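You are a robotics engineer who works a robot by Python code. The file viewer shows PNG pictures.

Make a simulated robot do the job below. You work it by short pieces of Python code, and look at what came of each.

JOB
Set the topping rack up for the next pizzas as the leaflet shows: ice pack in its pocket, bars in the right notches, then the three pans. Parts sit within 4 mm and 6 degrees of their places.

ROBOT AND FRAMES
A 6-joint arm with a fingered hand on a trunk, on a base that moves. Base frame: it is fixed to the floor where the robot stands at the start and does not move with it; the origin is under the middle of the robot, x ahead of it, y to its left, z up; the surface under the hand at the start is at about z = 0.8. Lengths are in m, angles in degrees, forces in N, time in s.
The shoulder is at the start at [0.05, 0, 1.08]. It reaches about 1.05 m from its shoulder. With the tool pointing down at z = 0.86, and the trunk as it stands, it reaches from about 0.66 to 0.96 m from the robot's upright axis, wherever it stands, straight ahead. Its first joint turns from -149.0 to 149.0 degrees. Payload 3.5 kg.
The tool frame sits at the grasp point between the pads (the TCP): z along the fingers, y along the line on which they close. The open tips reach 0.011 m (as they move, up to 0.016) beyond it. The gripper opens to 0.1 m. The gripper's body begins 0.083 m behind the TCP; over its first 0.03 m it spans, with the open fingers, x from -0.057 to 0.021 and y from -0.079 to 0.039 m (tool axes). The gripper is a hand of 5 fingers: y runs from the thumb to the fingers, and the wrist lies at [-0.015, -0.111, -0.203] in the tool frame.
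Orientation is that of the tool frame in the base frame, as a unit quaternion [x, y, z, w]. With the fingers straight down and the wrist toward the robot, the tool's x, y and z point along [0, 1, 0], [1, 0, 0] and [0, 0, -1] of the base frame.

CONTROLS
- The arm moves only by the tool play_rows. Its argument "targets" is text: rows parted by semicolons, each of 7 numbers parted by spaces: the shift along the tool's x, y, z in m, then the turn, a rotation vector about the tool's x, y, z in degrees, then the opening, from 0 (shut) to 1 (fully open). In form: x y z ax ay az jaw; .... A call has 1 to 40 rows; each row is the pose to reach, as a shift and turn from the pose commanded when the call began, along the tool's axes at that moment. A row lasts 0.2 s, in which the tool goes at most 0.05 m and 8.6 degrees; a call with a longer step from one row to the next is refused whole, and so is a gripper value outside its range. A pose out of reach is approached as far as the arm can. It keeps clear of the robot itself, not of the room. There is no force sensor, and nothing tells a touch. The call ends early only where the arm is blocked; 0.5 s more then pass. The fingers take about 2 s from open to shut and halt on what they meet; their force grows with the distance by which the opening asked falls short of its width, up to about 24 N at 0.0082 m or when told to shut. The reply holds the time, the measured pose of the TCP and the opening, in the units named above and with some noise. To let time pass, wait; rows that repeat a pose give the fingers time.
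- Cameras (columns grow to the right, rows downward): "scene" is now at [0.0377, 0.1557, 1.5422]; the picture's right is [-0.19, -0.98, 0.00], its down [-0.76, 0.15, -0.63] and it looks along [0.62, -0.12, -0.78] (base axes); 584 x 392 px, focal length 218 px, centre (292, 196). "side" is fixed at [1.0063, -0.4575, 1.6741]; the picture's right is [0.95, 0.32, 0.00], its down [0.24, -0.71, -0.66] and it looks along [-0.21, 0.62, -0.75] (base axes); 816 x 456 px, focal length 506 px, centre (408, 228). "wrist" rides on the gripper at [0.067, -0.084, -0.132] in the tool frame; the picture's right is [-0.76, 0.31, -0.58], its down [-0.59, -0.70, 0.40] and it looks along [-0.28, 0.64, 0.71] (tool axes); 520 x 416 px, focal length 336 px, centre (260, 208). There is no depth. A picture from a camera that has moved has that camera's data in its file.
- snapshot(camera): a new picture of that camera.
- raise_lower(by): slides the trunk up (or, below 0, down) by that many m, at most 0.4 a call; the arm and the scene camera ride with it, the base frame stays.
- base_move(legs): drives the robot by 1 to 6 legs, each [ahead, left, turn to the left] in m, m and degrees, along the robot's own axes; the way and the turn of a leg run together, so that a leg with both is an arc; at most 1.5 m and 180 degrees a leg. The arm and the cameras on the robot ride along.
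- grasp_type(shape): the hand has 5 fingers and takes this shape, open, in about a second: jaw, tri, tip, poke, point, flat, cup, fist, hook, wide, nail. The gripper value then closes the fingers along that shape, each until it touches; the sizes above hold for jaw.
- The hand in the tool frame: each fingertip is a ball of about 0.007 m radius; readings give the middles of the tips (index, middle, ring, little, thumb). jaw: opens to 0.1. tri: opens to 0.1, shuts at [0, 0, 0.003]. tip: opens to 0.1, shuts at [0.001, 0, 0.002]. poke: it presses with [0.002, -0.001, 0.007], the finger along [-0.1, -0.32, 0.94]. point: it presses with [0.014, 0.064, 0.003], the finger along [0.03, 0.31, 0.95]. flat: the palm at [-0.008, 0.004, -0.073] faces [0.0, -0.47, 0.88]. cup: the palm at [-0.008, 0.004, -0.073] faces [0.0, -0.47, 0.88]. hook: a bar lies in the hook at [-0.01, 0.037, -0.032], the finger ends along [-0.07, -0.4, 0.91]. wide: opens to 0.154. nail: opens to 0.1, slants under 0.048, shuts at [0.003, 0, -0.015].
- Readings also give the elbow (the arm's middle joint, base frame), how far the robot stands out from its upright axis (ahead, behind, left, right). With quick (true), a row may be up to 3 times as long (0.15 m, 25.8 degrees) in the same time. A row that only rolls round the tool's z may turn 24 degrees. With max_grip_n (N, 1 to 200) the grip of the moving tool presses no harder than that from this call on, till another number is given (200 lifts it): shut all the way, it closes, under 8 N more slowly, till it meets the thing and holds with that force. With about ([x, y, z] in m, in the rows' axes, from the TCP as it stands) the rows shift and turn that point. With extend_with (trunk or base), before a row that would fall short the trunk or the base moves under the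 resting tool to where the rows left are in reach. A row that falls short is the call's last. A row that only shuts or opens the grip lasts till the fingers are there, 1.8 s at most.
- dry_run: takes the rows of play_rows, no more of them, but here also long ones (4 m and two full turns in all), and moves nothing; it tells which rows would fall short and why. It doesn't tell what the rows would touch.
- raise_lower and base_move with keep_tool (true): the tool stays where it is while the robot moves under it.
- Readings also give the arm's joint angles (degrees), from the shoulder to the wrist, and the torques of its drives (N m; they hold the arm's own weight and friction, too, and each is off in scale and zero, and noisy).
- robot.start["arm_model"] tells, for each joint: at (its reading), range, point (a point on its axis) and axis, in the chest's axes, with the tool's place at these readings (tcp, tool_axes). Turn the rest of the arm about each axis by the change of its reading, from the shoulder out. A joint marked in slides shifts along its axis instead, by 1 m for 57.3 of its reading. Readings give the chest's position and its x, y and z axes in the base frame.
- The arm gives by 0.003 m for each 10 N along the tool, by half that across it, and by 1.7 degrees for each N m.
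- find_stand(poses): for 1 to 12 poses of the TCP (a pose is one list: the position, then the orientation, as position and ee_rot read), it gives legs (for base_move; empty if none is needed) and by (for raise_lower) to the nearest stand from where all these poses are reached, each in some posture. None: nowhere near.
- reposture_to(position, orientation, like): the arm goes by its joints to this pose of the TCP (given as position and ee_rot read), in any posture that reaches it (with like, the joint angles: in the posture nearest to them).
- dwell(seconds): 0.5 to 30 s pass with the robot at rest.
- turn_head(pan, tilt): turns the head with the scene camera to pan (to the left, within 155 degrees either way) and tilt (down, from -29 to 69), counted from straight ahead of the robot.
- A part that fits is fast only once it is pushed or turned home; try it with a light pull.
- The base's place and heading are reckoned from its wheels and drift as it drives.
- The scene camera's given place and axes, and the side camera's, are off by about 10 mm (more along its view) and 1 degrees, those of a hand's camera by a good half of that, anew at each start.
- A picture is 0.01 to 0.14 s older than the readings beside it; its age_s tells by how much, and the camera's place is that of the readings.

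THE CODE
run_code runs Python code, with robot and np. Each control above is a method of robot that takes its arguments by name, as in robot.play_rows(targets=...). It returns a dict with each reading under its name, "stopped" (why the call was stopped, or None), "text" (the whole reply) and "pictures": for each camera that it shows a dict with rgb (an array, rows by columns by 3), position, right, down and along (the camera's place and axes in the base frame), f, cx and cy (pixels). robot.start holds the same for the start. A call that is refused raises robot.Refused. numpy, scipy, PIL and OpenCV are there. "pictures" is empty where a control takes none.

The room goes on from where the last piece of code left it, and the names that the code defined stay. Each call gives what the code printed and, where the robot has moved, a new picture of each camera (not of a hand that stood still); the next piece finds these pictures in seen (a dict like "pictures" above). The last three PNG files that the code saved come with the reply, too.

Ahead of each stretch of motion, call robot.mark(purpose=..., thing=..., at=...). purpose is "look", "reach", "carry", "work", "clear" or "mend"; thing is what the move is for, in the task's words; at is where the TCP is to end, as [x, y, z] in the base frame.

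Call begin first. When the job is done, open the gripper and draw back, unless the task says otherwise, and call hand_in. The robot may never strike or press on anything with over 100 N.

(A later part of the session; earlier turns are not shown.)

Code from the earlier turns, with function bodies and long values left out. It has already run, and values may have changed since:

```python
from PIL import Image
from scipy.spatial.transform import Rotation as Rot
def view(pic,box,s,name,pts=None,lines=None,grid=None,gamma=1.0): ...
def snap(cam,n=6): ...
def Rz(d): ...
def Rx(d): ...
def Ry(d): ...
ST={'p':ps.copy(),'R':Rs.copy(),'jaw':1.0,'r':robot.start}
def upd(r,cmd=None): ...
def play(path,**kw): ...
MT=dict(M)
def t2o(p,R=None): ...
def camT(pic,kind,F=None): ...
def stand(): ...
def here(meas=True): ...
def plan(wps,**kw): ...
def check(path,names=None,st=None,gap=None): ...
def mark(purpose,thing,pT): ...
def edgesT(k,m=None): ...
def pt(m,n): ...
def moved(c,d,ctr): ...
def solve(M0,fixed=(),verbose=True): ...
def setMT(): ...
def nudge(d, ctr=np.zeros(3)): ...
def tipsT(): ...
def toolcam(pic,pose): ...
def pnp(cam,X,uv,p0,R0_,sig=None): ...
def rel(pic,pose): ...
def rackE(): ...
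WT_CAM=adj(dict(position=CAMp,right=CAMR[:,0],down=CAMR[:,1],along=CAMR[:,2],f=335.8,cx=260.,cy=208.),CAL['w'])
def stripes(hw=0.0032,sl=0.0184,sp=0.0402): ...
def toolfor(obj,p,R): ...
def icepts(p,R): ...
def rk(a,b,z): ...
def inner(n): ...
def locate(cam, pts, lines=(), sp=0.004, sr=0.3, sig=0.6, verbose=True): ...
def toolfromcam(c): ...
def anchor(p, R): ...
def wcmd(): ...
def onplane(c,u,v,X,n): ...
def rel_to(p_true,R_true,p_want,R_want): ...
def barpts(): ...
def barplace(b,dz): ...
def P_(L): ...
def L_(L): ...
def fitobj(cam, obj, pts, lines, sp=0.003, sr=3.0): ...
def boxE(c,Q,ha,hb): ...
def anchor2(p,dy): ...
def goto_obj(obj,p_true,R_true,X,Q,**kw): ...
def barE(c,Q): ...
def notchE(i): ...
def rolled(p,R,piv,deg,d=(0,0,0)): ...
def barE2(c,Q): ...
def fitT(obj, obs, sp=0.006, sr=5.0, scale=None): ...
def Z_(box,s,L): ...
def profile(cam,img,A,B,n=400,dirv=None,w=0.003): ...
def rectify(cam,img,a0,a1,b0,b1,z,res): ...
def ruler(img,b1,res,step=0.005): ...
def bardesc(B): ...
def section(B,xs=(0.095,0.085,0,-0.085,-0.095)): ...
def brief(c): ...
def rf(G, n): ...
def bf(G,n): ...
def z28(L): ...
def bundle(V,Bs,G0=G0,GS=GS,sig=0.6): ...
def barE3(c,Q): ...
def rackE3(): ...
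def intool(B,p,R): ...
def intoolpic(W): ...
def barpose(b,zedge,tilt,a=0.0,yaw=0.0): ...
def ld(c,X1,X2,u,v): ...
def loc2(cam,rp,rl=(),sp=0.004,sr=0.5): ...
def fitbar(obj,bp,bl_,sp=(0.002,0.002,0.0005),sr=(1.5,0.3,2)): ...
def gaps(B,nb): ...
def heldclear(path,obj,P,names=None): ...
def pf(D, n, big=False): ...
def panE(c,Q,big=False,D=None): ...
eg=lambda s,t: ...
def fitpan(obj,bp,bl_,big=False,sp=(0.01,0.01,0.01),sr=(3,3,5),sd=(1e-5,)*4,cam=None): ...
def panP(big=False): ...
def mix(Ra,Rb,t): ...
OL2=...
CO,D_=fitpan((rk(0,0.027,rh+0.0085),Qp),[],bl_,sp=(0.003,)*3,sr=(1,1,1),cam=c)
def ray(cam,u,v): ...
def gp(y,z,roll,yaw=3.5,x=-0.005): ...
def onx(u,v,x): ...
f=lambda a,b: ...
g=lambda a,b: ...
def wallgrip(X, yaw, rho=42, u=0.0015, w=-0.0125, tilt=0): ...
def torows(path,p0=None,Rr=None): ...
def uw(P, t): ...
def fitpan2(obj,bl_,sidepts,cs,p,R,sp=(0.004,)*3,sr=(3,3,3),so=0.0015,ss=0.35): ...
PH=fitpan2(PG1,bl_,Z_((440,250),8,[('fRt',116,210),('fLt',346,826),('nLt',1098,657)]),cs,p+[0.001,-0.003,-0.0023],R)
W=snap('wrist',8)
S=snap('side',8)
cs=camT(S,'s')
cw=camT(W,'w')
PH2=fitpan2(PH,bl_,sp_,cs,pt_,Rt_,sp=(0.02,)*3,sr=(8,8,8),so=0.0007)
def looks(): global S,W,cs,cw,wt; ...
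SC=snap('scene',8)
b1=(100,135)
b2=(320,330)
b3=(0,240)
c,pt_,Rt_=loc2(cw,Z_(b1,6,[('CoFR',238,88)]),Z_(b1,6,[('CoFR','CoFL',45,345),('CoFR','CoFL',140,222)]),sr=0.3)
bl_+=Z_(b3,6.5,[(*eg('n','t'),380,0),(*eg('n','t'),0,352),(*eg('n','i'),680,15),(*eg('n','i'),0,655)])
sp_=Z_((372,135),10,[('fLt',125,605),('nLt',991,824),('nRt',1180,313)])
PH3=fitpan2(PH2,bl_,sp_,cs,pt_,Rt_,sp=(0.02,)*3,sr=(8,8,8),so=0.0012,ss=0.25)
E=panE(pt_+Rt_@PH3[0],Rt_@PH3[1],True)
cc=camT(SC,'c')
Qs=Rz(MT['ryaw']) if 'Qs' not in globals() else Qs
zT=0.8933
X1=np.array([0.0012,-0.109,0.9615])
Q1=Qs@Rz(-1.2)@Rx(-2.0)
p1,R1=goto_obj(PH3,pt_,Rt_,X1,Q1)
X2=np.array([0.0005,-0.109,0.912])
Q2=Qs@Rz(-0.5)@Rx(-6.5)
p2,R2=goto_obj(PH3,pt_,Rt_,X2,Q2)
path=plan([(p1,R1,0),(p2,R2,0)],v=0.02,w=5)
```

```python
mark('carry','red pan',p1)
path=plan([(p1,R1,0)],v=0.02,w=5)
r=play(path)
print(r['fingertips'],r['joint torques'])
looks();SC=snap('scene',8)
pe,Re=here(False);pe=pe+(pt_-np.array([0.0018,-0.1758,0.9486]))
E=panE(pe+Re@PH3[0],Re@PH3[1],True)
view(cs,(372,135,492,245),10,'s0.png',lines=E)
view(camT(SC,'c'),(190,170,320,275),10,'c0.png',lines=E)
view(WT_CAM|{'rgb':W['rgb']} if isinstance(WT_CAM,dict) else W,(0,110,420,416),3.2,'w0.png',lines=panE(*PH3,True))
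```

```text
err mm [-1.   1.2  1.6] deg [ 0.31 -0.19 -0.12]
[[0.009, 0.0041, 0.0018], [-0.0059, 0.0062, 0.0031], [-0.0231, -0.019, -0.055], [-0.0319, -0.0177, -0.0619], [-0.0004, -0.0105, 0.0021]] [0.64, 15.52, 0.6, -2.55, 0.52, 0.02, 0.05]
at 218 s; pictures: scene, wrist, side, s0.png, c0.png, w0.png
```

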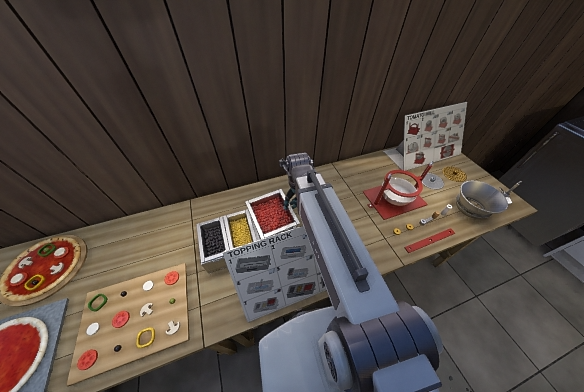

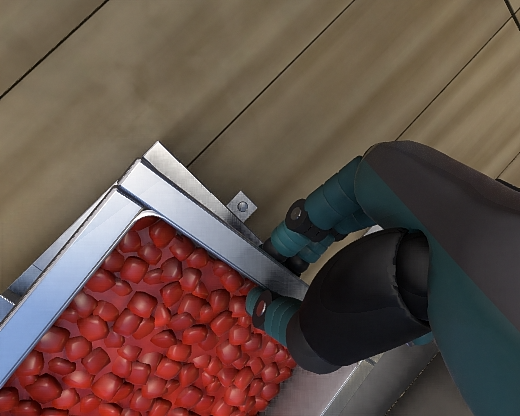

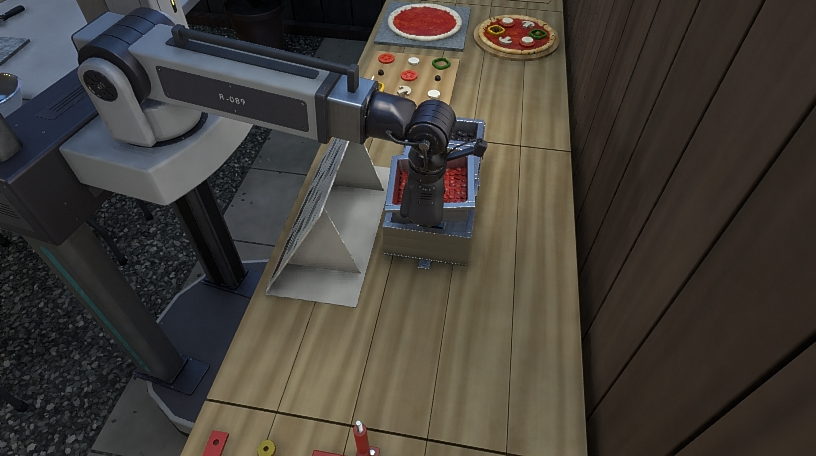

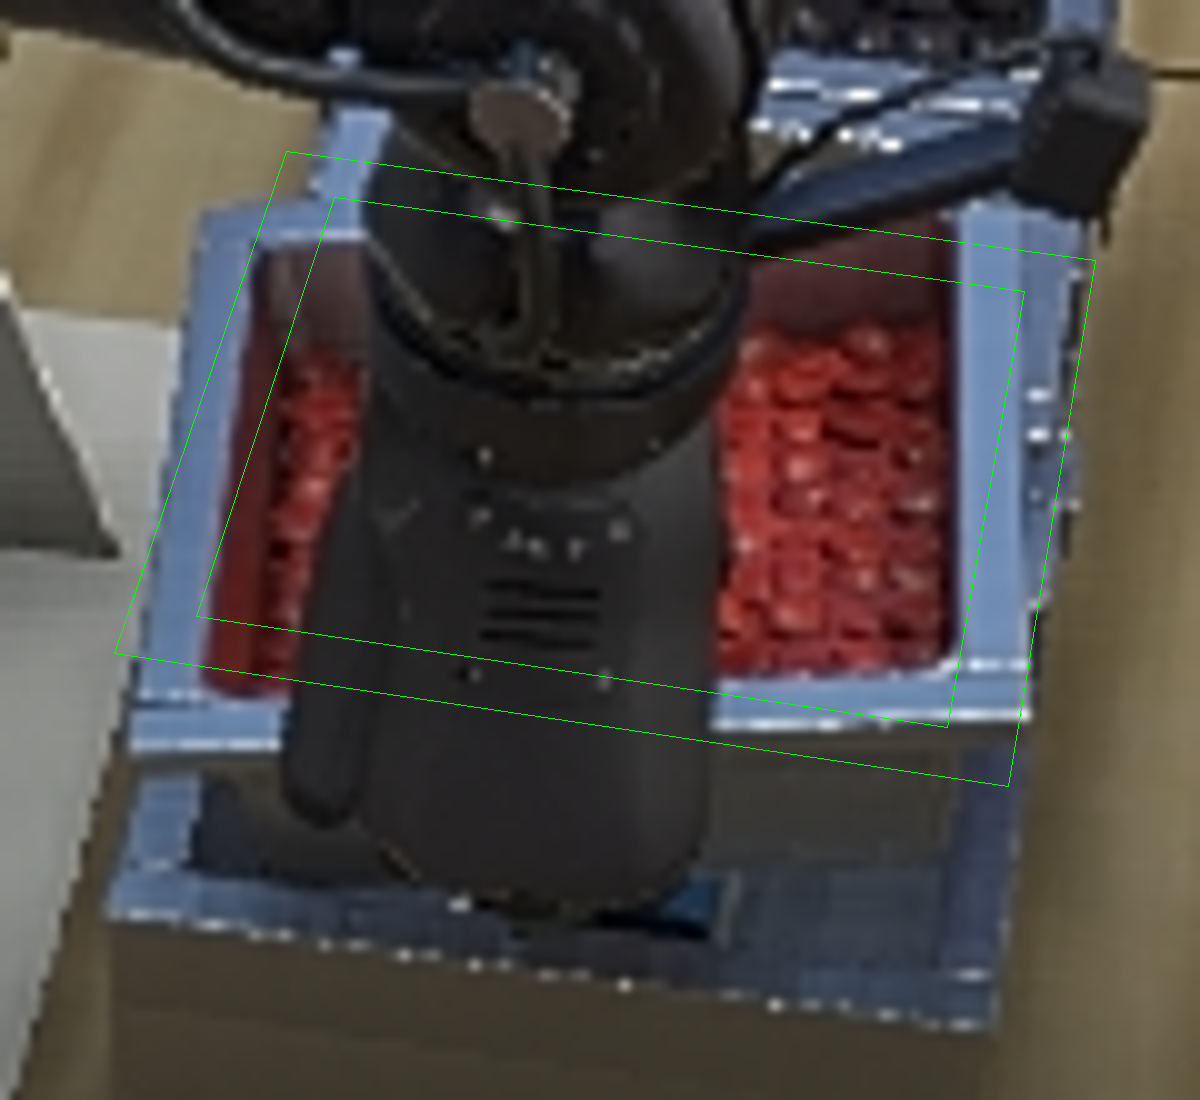

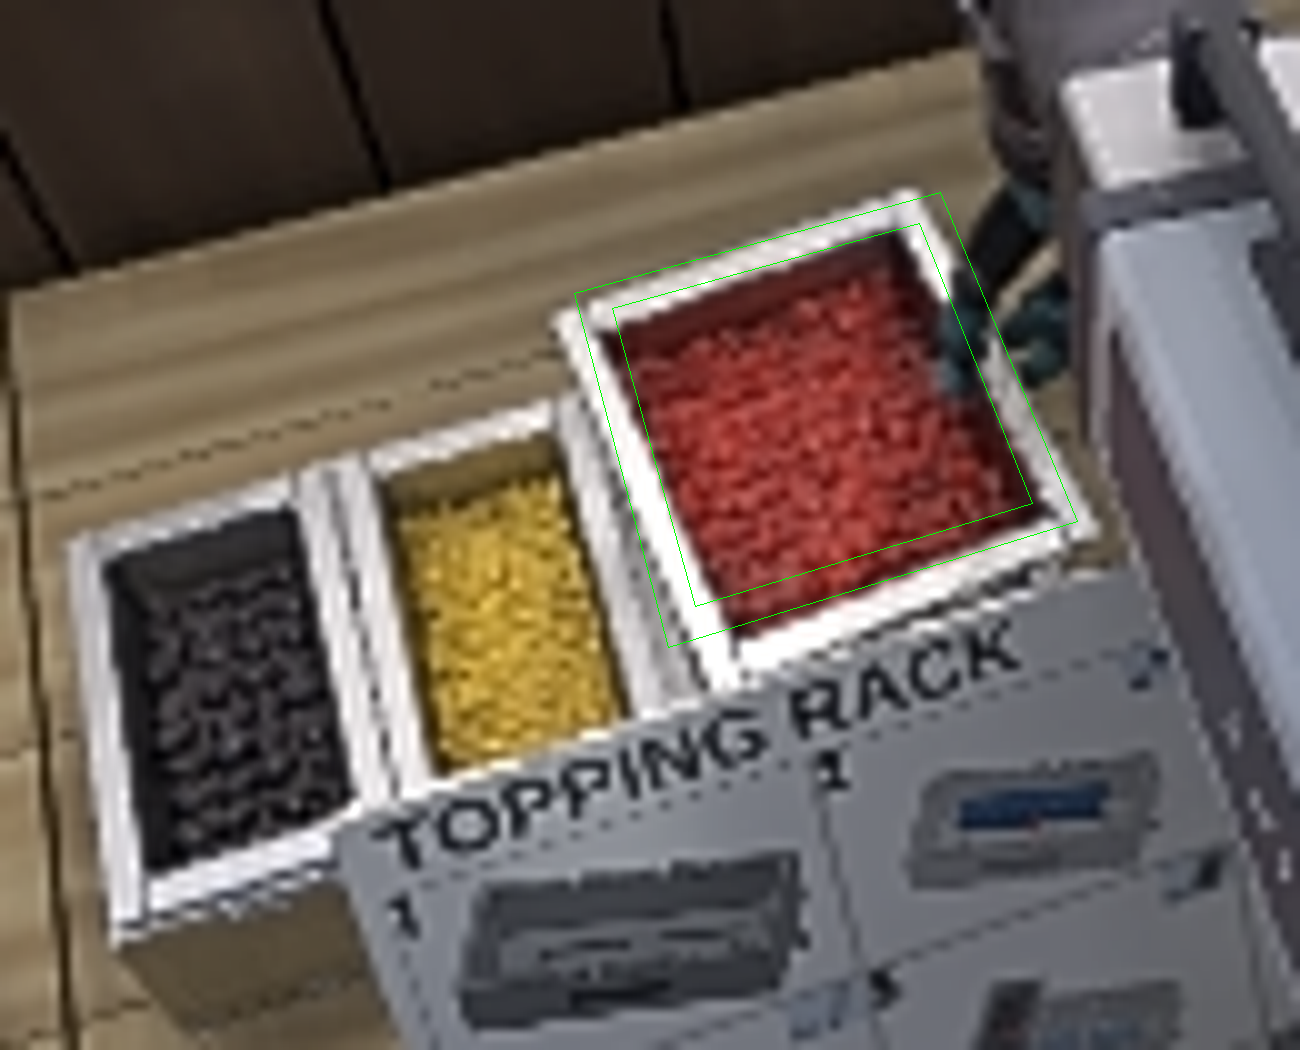

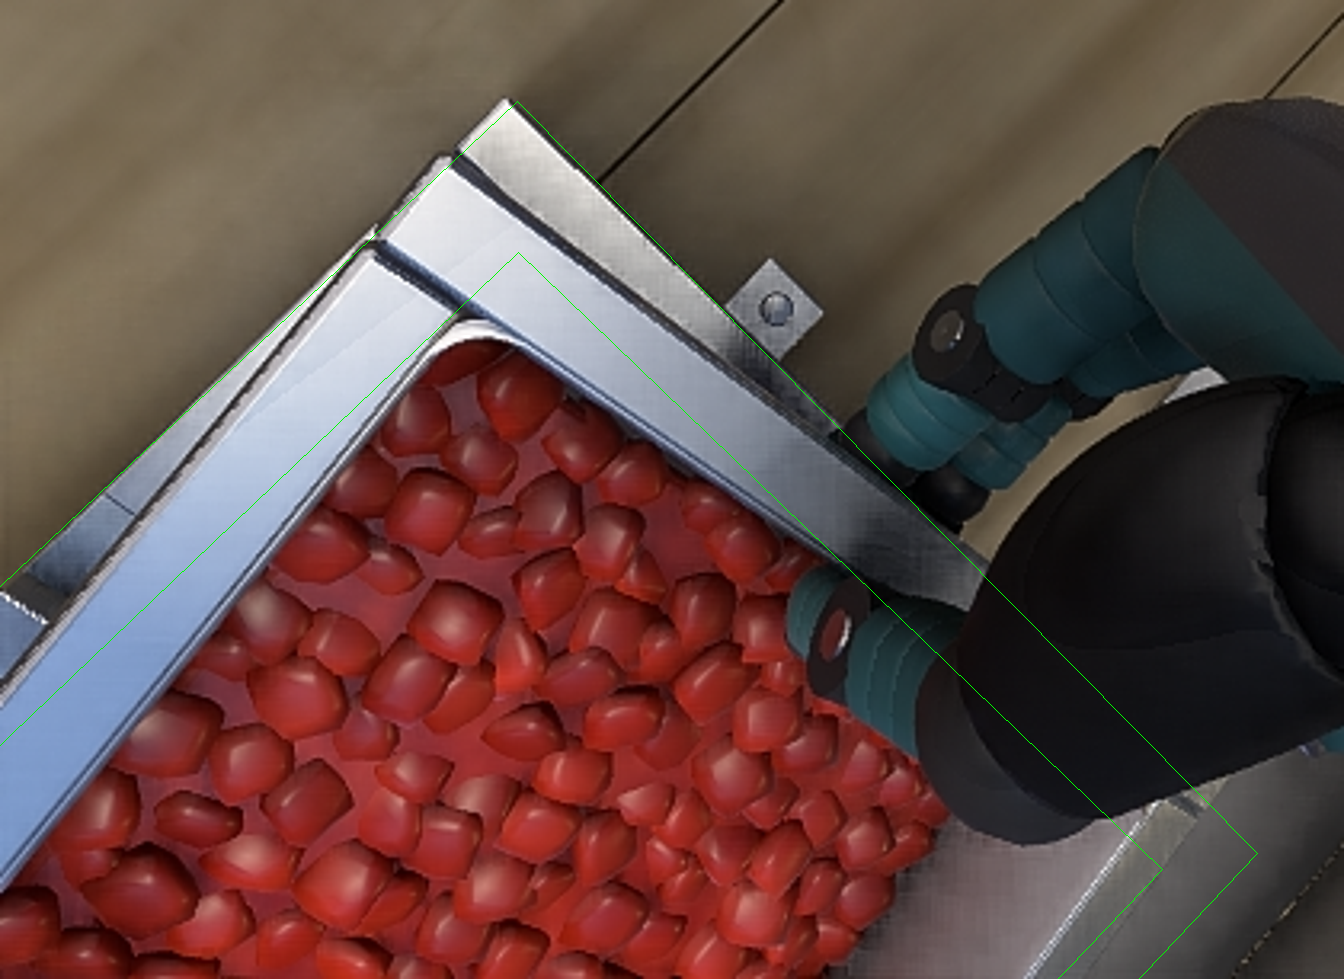

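```python
import time
print(r['time'])
for i in range(6):
    q=robot.snapshot(camera='wrist')
    print(q.get('time'),q.get('fingertips'))
    time.sleep(0.3)
print(q['text'])
```

```text
217.8
None None
None None
None None
None None
None None
None None
taken
at 218 s; pictures: none, as the robot has not moved
```

```python
A=np.asarray(W['rgb'],float)
for i in range(5):
    time.sleep(0.4)
    B=snap('wrist',4);d=np.abs(np.asarray(B['rgb'],float)-A)[140:400,0:350].mean();print(round(d,2),B.get('age_s'))
view(B,(0,110,420,416),3.2,'w0.png')
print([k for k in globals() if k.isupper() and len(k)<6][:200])
```

```text
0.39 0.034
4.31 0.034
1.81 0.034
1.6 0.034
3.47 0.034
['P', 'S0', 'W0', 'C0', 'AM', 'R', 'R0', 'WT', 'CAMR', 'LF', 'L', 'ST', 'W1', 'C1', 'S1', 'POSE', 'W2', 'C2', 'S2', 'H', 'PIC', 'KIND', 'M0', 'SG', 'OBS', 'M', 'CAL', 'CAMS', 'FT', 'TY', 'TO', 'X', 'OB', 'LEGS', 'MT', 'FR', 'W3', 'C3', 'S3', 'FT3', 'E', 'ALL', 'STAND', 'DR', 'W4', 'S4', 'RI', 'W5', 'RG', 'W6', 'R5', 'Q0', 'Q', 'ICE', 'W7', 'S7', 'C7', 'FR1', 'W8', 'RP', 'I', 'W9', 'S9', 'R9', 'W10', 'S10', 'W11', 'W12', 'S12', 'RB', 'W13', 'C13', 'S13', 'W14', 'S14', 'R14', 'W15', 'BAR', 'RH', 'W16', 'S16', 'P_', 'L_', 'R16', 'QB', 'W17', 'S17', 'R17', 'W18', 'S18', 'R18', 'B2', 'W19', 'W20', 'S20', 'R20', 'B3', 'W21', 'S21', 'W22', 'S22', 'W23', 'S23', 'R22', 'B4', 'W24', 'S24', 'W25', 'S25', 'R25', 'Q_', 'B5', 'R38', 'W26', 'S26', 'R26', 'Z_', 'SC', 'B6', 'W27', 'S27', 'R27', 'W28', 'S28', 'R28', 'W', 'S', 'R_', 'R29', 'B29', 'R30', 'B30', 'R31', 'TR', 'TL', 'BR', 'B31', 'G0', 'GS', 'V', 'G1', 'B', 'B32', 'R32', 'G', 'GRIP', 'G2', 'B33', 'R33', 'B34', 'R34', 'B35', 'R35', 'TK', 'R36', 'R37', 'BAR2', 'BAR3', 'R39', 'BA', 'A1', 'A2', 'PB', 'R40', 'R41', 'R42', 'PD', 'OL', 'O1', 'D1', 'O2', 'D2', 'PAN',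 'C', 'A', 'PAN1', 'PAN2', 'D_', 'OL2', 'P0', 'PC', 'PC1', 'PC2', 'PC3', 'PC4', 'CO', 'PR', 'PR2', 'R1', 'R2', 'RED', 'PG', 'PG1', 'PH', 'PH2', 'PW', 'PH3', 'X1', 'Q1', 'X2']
at 218 s; pictures: w0.png
```

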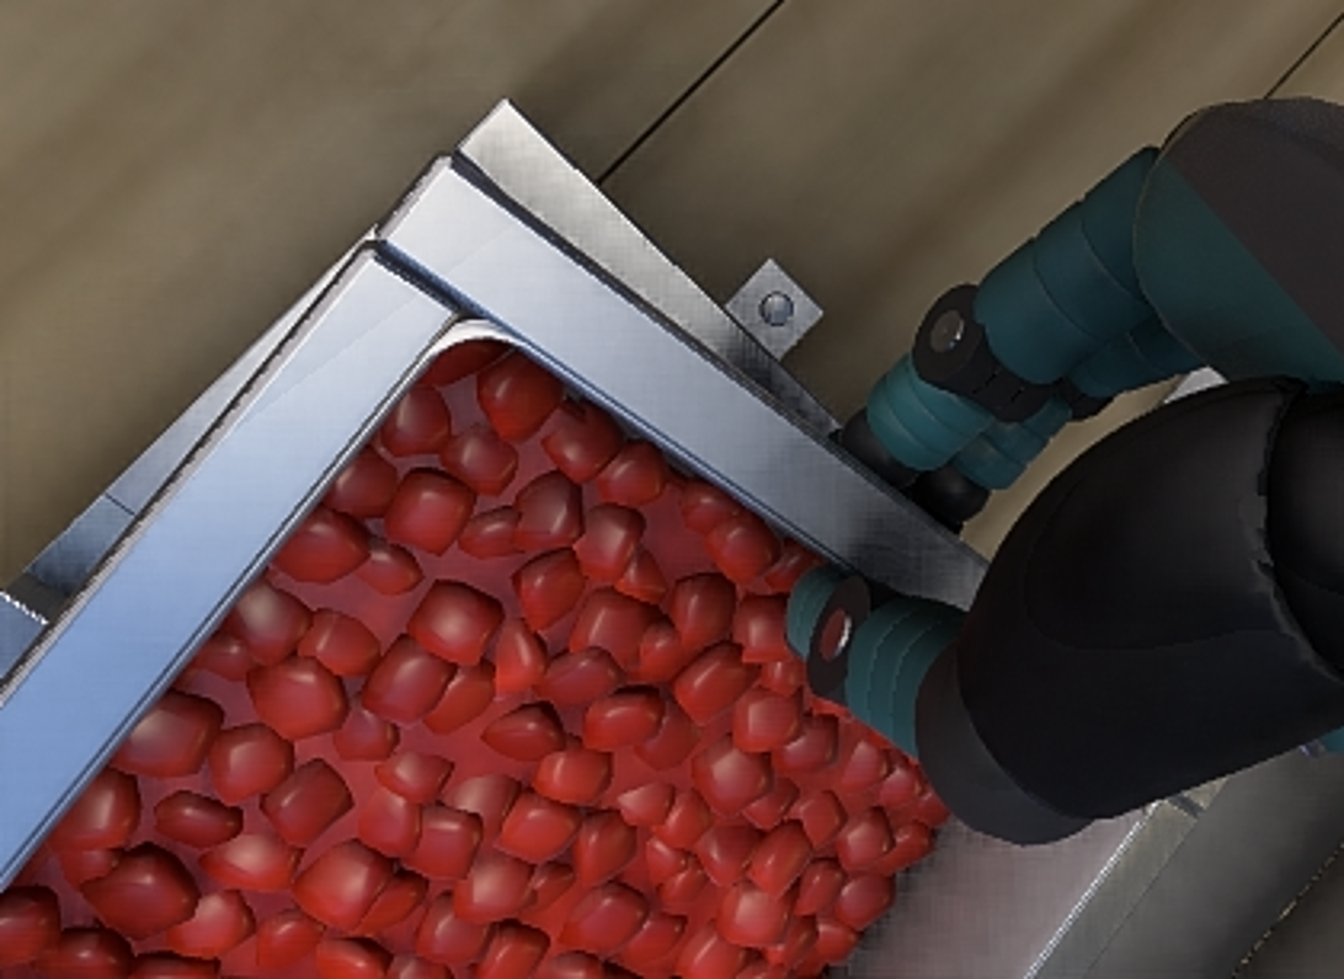

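```python
LOG=[]
for i in range(4):
    r=robot.dwell(seconds=0.5);upd(r,(ST['p'],ST['R']))
    B=snap('wrist',2);LOG.append((r['time'],r['fingertips'],B))
    f=r['fingertips'];print(r['time'],f[0],f[1],f[4],r['finger_gap'])
ims=[Image.fromarray(np.clip(np.asarray(x[2]['rgb']),0,255).astype(np.uint8)).crop((0,110,420,416)).resize((630,459)) for x in LOG]
im=Image.new('RGB',(1260,918))
for i,x in enumerate(ims): im.paste(x,(630*(i%2),459*(i//2)))
im.save('seq.png')
```

```text
218.3 [0.009, 0.0041, 0.0018] [-0.0068, 0.0062, 0.0034] [-0.0004, -0.0105, 0.0021] 0.0013
218.8 [0.009, 0.0041, 0.0018] [-0.0068, 0.0062, 0.0034] [-0.0004, -0.0105, 0.0021] 0.0013
219.3 [0.0092, 0.0047, 0.0009] [-0.0068, 0.0062, 0.0034] [-0.0004, -0.0105, 0.0021] 0.0011
219.8 [0.0113, 0.0059, 0.0019] [-0.008, 0.006, 0.0025] [-0.0004, -0.0105, 0.0021] 0.0
at 220 s; pictures: scene, wrist, side, seq.png
```

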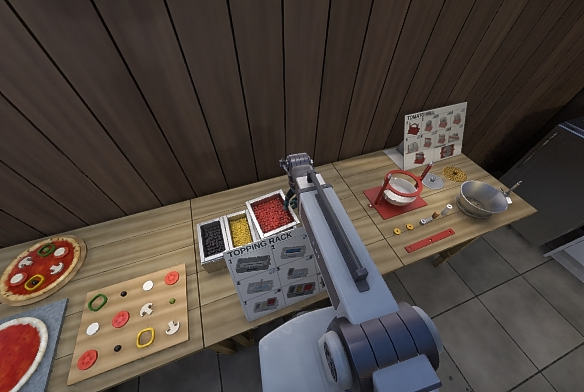

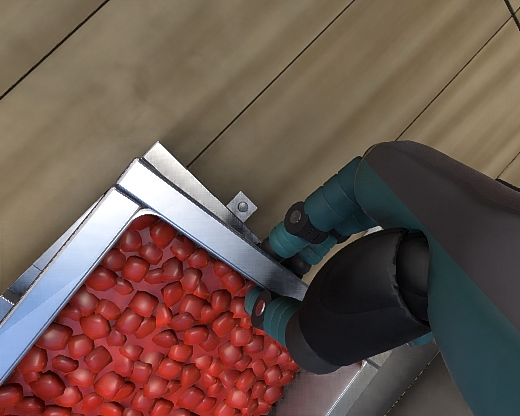

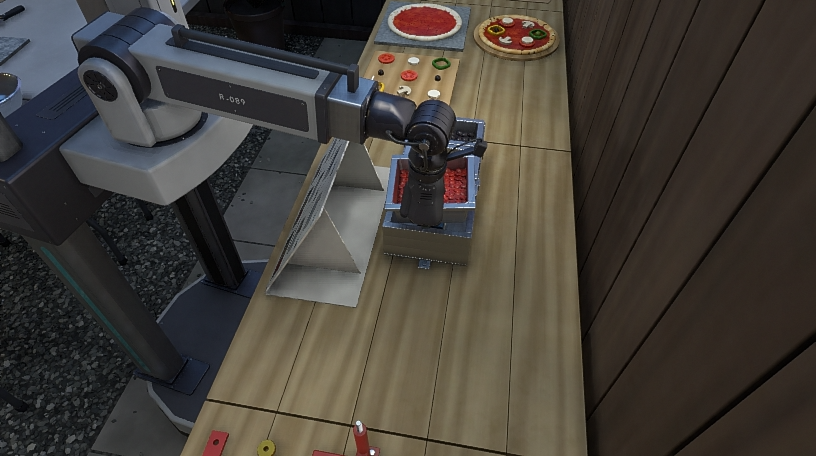

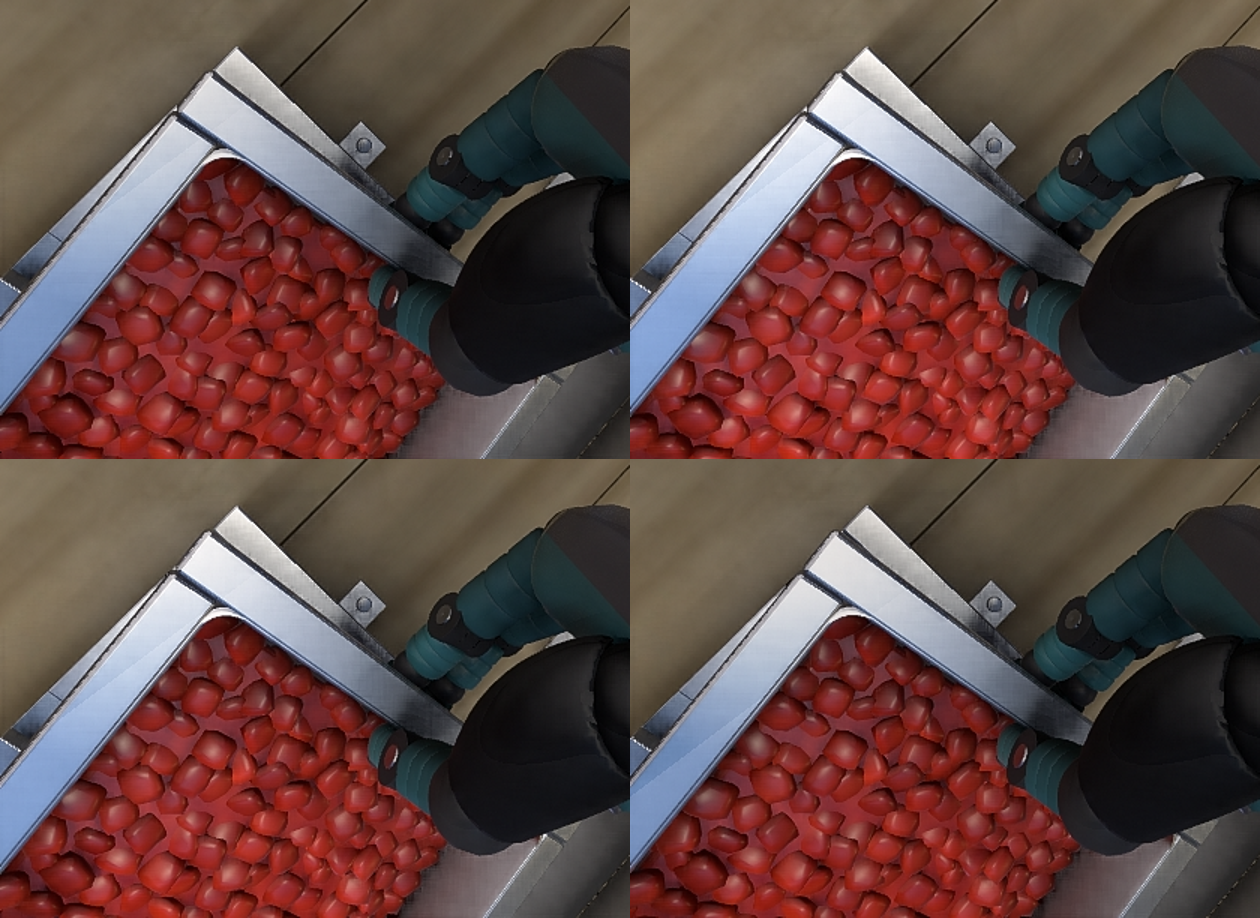

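```python
looks();SC=snap('scene',8)
view(W,(100,135,320,315),6,'w1.png')
view(W,(0,230,400,416),3.4,'w2.png')
view(S,(372,135,492,245),10,'s0.png')
```

```text
at 220 s; pictures: w1.png, w2.png, s0.png
```

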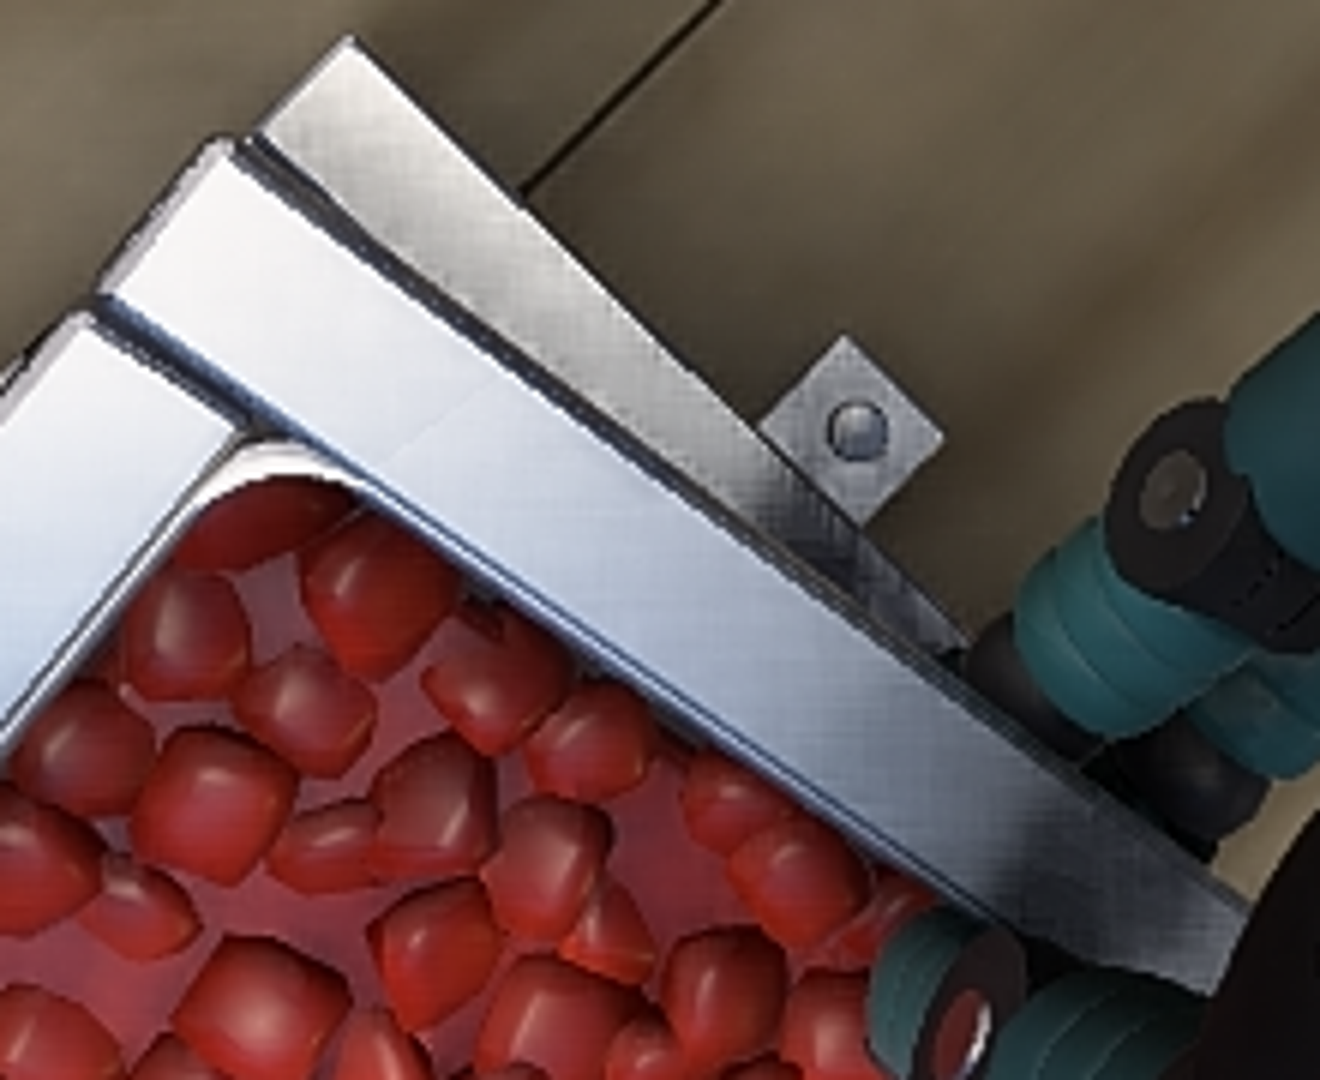

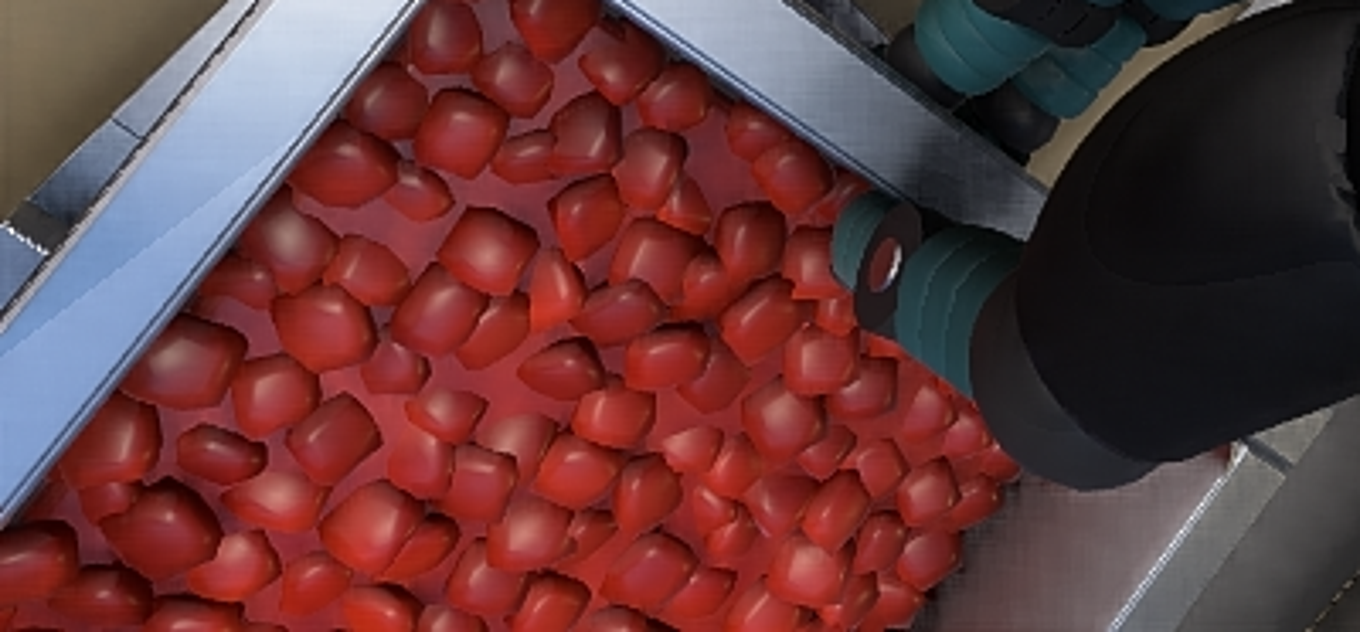

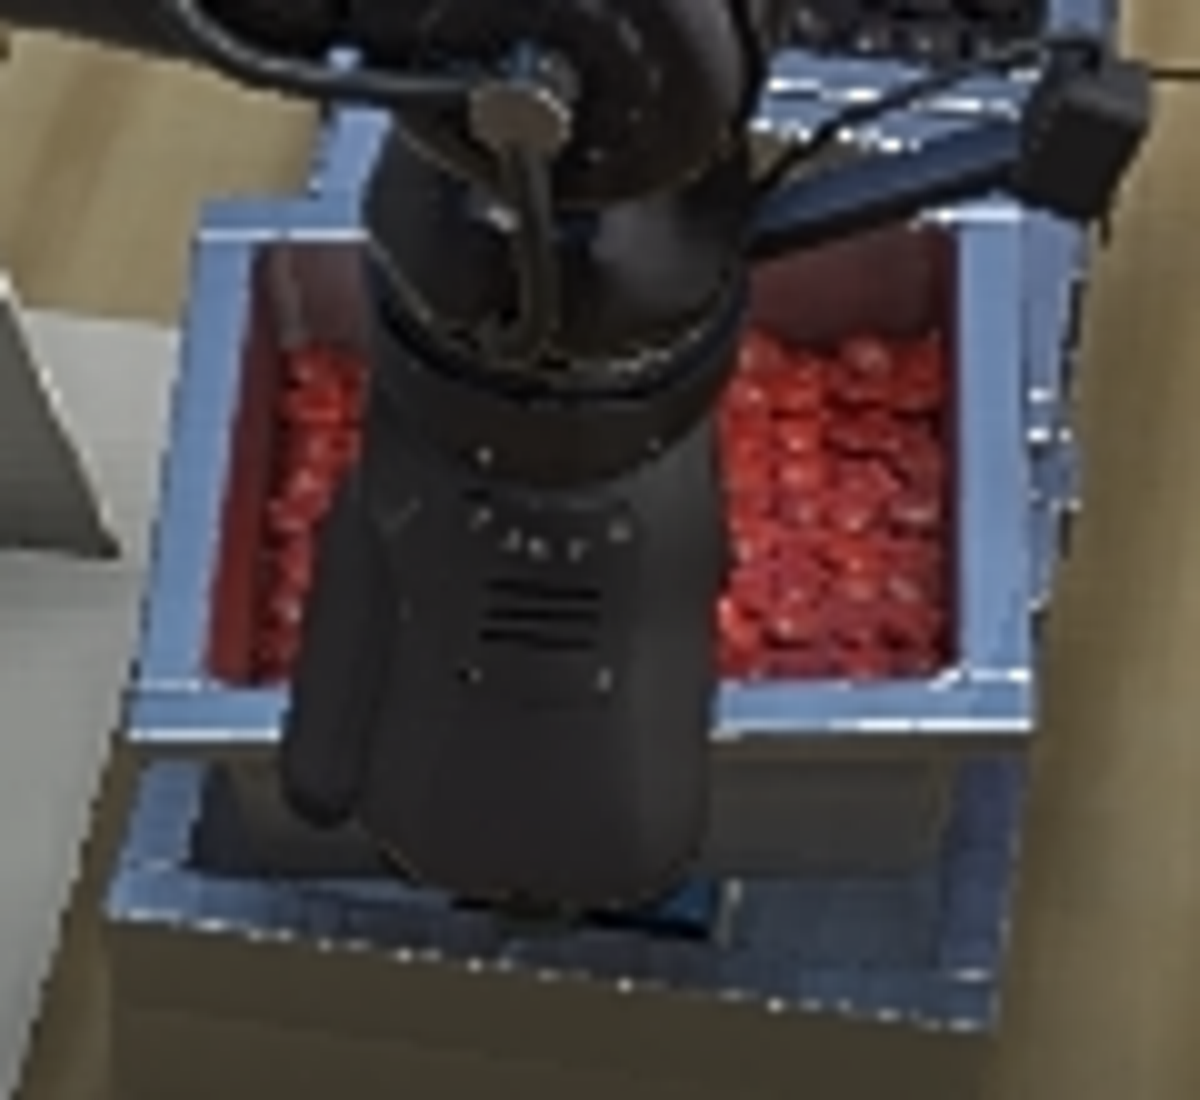

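```python
b1=(100,135);b4=(0,230)
c,pt_,Rt_=loc2(cw,Z_(b1,6,[('CoFR',350,33)]),Z_(b1,6,[('CoFR','CoNR',600,275),('CoFR','CoNR',950,618)])+Z_(b4,3.4,[('CoFR','CoFL',230,0),('CoFR','CoFL',112,120)]),sr=0.3)
bl_=Z_(b1,6,[(*eg('n','t'),200,150),(*eg('n','t'),105,278),(*eg('n','t'),0,408),(*eg('L','t'),260,160),(*eg('L','t'),600,412),(*eg('L','t'),950,678),(*eg('L','t'),1240,905),(*eg('n','i'),160,535),(*eg('n','i'),0,738),(*eg('L','i'),420,530),(*eg('L','i'),750,762),(*eg('L','i'),960,912)])
bl_+=Z_(b4,3.4,[(*eg('n','t'),130,160),(*eg('n','t'),0,322),(*eg('n','i'),240,222),(*eg('n','i'),0,520),(*eg('f','i'),1215,490),(*eg('f','i'),1115,628),(*eg('f','t'),1330,412),(*eg('f','t'),1175,630)])
sp_=Z_((372,135),10,[('fLt',128,738),('nLt',1032,725),('fRt',203,203)])
PH4=fitpan2(PH2,bl_,sp_,cs,pt_,Rt_,sp=(0.02,)*3,sr=(8,8,8),so=0.001,ss=0.3)
for P in (PH,PH2,PH3,PH4): print(pt_+Rt_@P[0],np.round(np.degrees(Rot.from_matrix(Rt_@P[1]).as_euler('ZYX')),1))
for t in r['fingertips']: print(uw(PH4,t))
def bottom(P,p,R):
    out=[]
    for sa in(1,-1):
        for sb in(1,-1):
            out.append(p+R@(P[0]+P[1]@np.array([sa*0.0714,sb*0.0638,-0.063])))
    return np.array(out)
print(np.round((bottom(PH4,pt_,Rt_)-[0,0,zT])*1000,1))
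E=panE(pt_+Rt_@PH4[0],Rt_@PH4[1],True)
view(cs,(372,135,492,245),10,'s0.png',lines=E+[bottom(PH4,pt_,Rt_)[[0,1,3,2,0]]])
view(c,(0,110,420,416),3.2,'w0.png',lines=E+rackE3())
```

```text
shift mm [-0.2 -1.6  0. ] turn [-0.03  0.01  0.  ] rms 0.33 sd [1.1 1.1 4. ]
[-0.   0.3 -0.2  0.5  0.3 -0.5]
tool [ 0.0009 -0.1783  0.9493] cmd [ 0.002  -0.1771  0.9466] [ 0.13 -0.32 -0.01]
moved [ 4.9  0.2 -0.8] [ 0.09  3.66 -0.24] off [ 0.1 -0.9 -1.4] sd [0.1 0.5 0.7] [0.46 0.34 0.24] [-0.6  2.   2.3 -0.2 -1.3 -0.6  1.7 -3.7 -2.6 -0.6  0.4  1.7  0.5  1.7 -1.3 -0.7  2.2  3.8 -3.9 -0.3 -0.7 -1.6  0.2  2.1  0.5 -1.4]
world [-0.0048 -0.1106  0.962 ] [ 5.7121 -4.7534 -0.3656]
[-0.0049 -0.1091  0.9609] [ 4.7  4.2 -2.5]
[-0.0098 -0.1097  0.9631] [ 7.8 -1.7 -0.4]
[ 0.0021 -0.1091  0.9617] [-1.6 -0.2 -1.8]
[-0.0049 -0.1097  0.9634] [ 5.7 -4.8 -0.4]
[  8.4   4.9 -21. ]
[-10.8   5.  -19.1]
[-17.6  22.1  42.8]
[-25.6  27.7  48.4]
[-2.2 -7.7 -9.4]
[[  64.9  -39.    12.9]
 [  77.5 -166.    13.7]
 [ -76.8  -53.2    1. ]
 [ -64.1 -180.2    1.8]]
at 220 s; pictures: s0.png, w0.png
```

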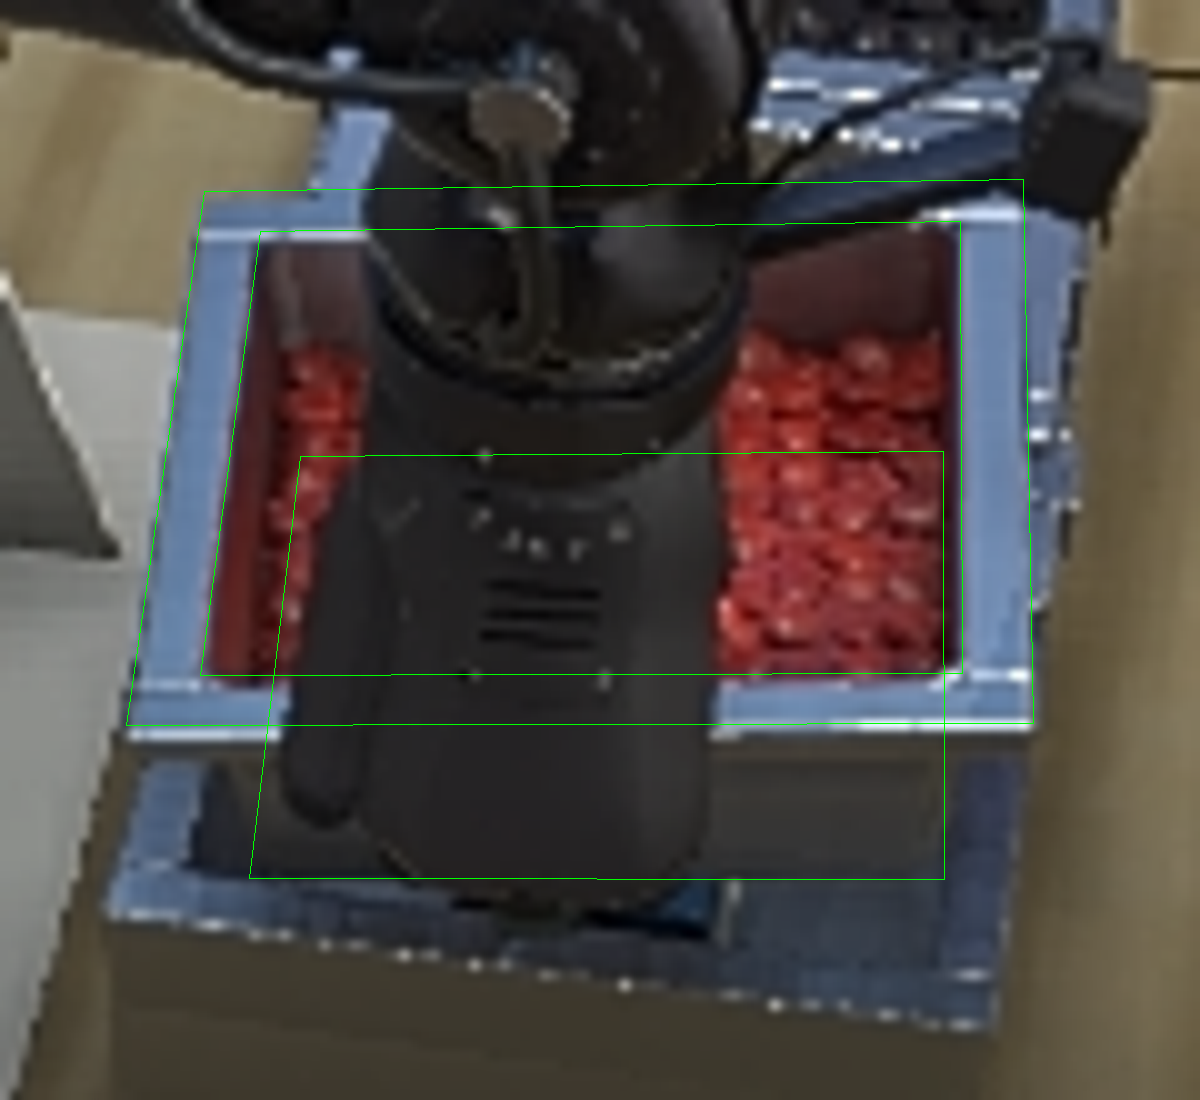

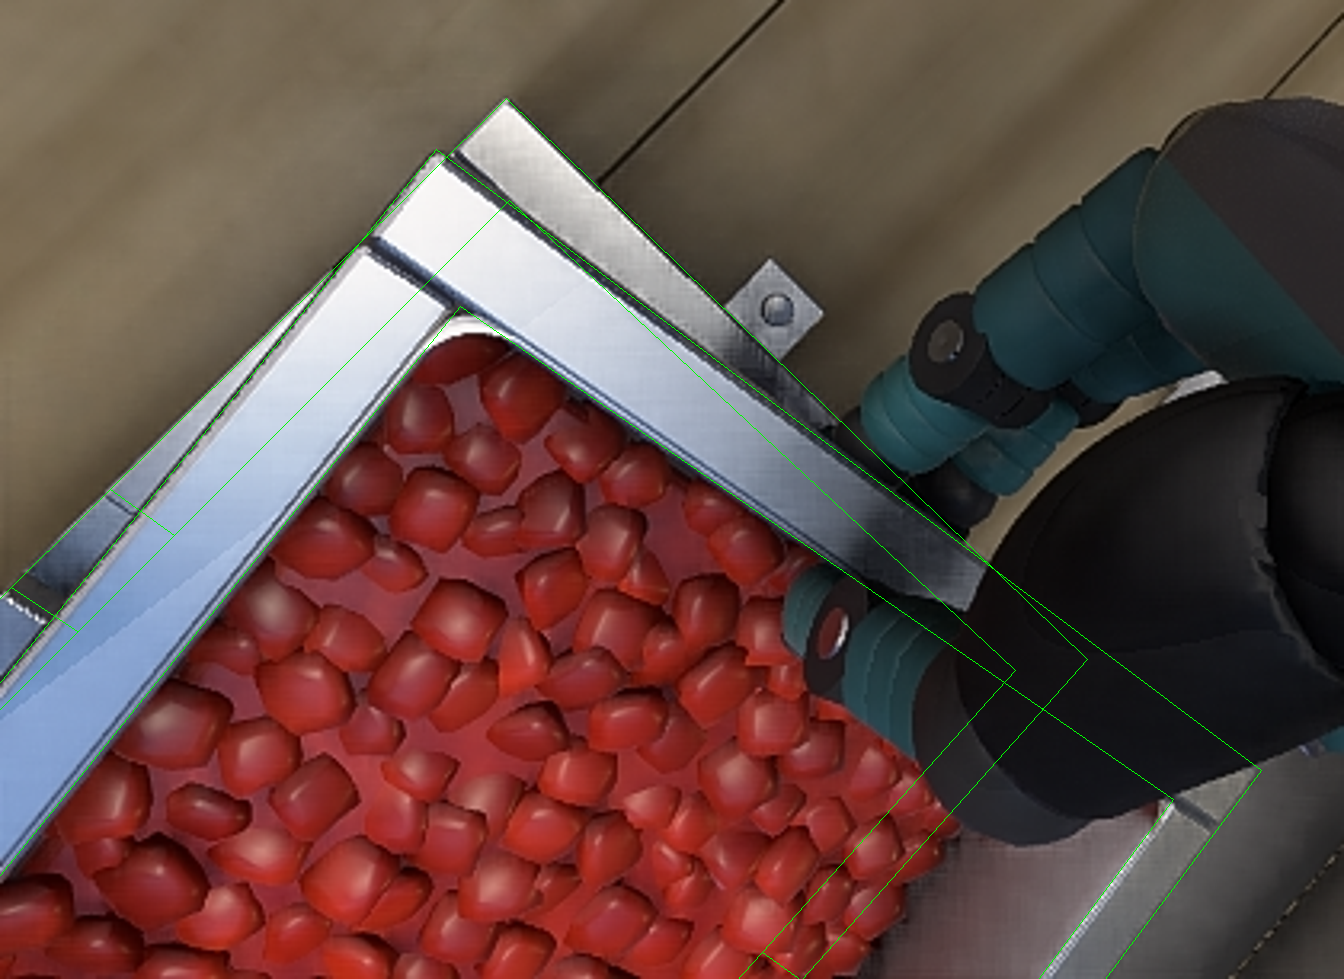

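```python
PM=(0.72*PH4[0]+0.28*PH3[0],mix(PH4[1],PH3[1],0.28))
Xa=np.array([-0.0005,-0.109,0.958]);Qa=Qs@Ry(-1.0)@Rx(-1.0)
pa_,Ra_=goto_obj(PM,pt_,Rt_,Xa,Qa)
Xb=np.array([0.0,-0.109,0.944]);Qb=Qs@Ry(-0.5)@Rx(-2.0)
pb_,Rb_=goto_obj(PM,pt_,Rt_,Xb,Qb)
pc0,Rc0=here(False)
for p_,R_ in ((pa_,Ra_),(pb_,Rb_)):
    for P in (PH4,PH3):
        print(np.round((bottom(P,pt_+p_-pc0,R_@Rc0.T@Rt_)-[0,0,zT])*1000).tolist())
pm_=(pa_+pb_)/2
path=[(*t2o(pa_,Ra_),0),(*t2o(pm_,mix(Ra_,Rb_,0.5)),0),(*t2o(pb_,Rb_),0)]
check(path,gap=0.01)
mark('carry','red pan',pb_)
r=play(path)
print(r['time'],r['fingertips'],r['joint torques'],r['finger_gap'])
looks();SC=snap('scene',8)
pe=pt_+pb_-pc0;Re=Rb_@Rc0.T@Rt_
E=panE(pe+Re@PM[0],Re@PM[1],True)
view(cs,(372,135,492,245),10,'s0.png',lines=E)
view(camT(SC,'c'),(190,170,320,275),10,'c0.png',lines=E)
view(W,(0,110,420,416),3.2,'w0.png')
```

```text
[[69.0, -43.0, 5.0], [74.0, -171.0, 6.0], [-73.0, -48.0, -1.0], [-69.0, -176.0, 0.0]]
[[79.0, -54.0, -5.0], [67.0, -181.0, 0.0], [-63.0, -41.0, 1.0], [-75.0, -168.0, 6.0]]
[[69.0, -44.0, -11.0], [73.0, -172.0, -8.0], [-73.0, -49.0, -16.0], [-69.0, -177.0, -12.0]]
[[79.0, -56.0, -21.0], [67.0, -182.0, -13.0], [-63.0, -42.0, -14.0], [-75.0, -169.0, -7.0]]
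rows 3 L 0.527 0.53 j6 90 91 j7 82 82 {'rack': (19, 'fing', 2)}
err mm [ 0.6 -0.3  2.2] deg [0.06 0.18 0.13]
221.7 [[0.009, 0.0051, 0.0023], [-0.0097, 0.0054, 0.0021], [-0.0231, -0.019, -0.055], [-0.0319, -0.0177, -0.0619], [-0.0004, -0.0105, 0.0021]] [0.73, 16.58, 0.51, -1.7, 0.54, 0.27, 0.15] 0.0001
at 222 s; pictures: scene, wrist, side, s0.png, c0.png, w0.png
```

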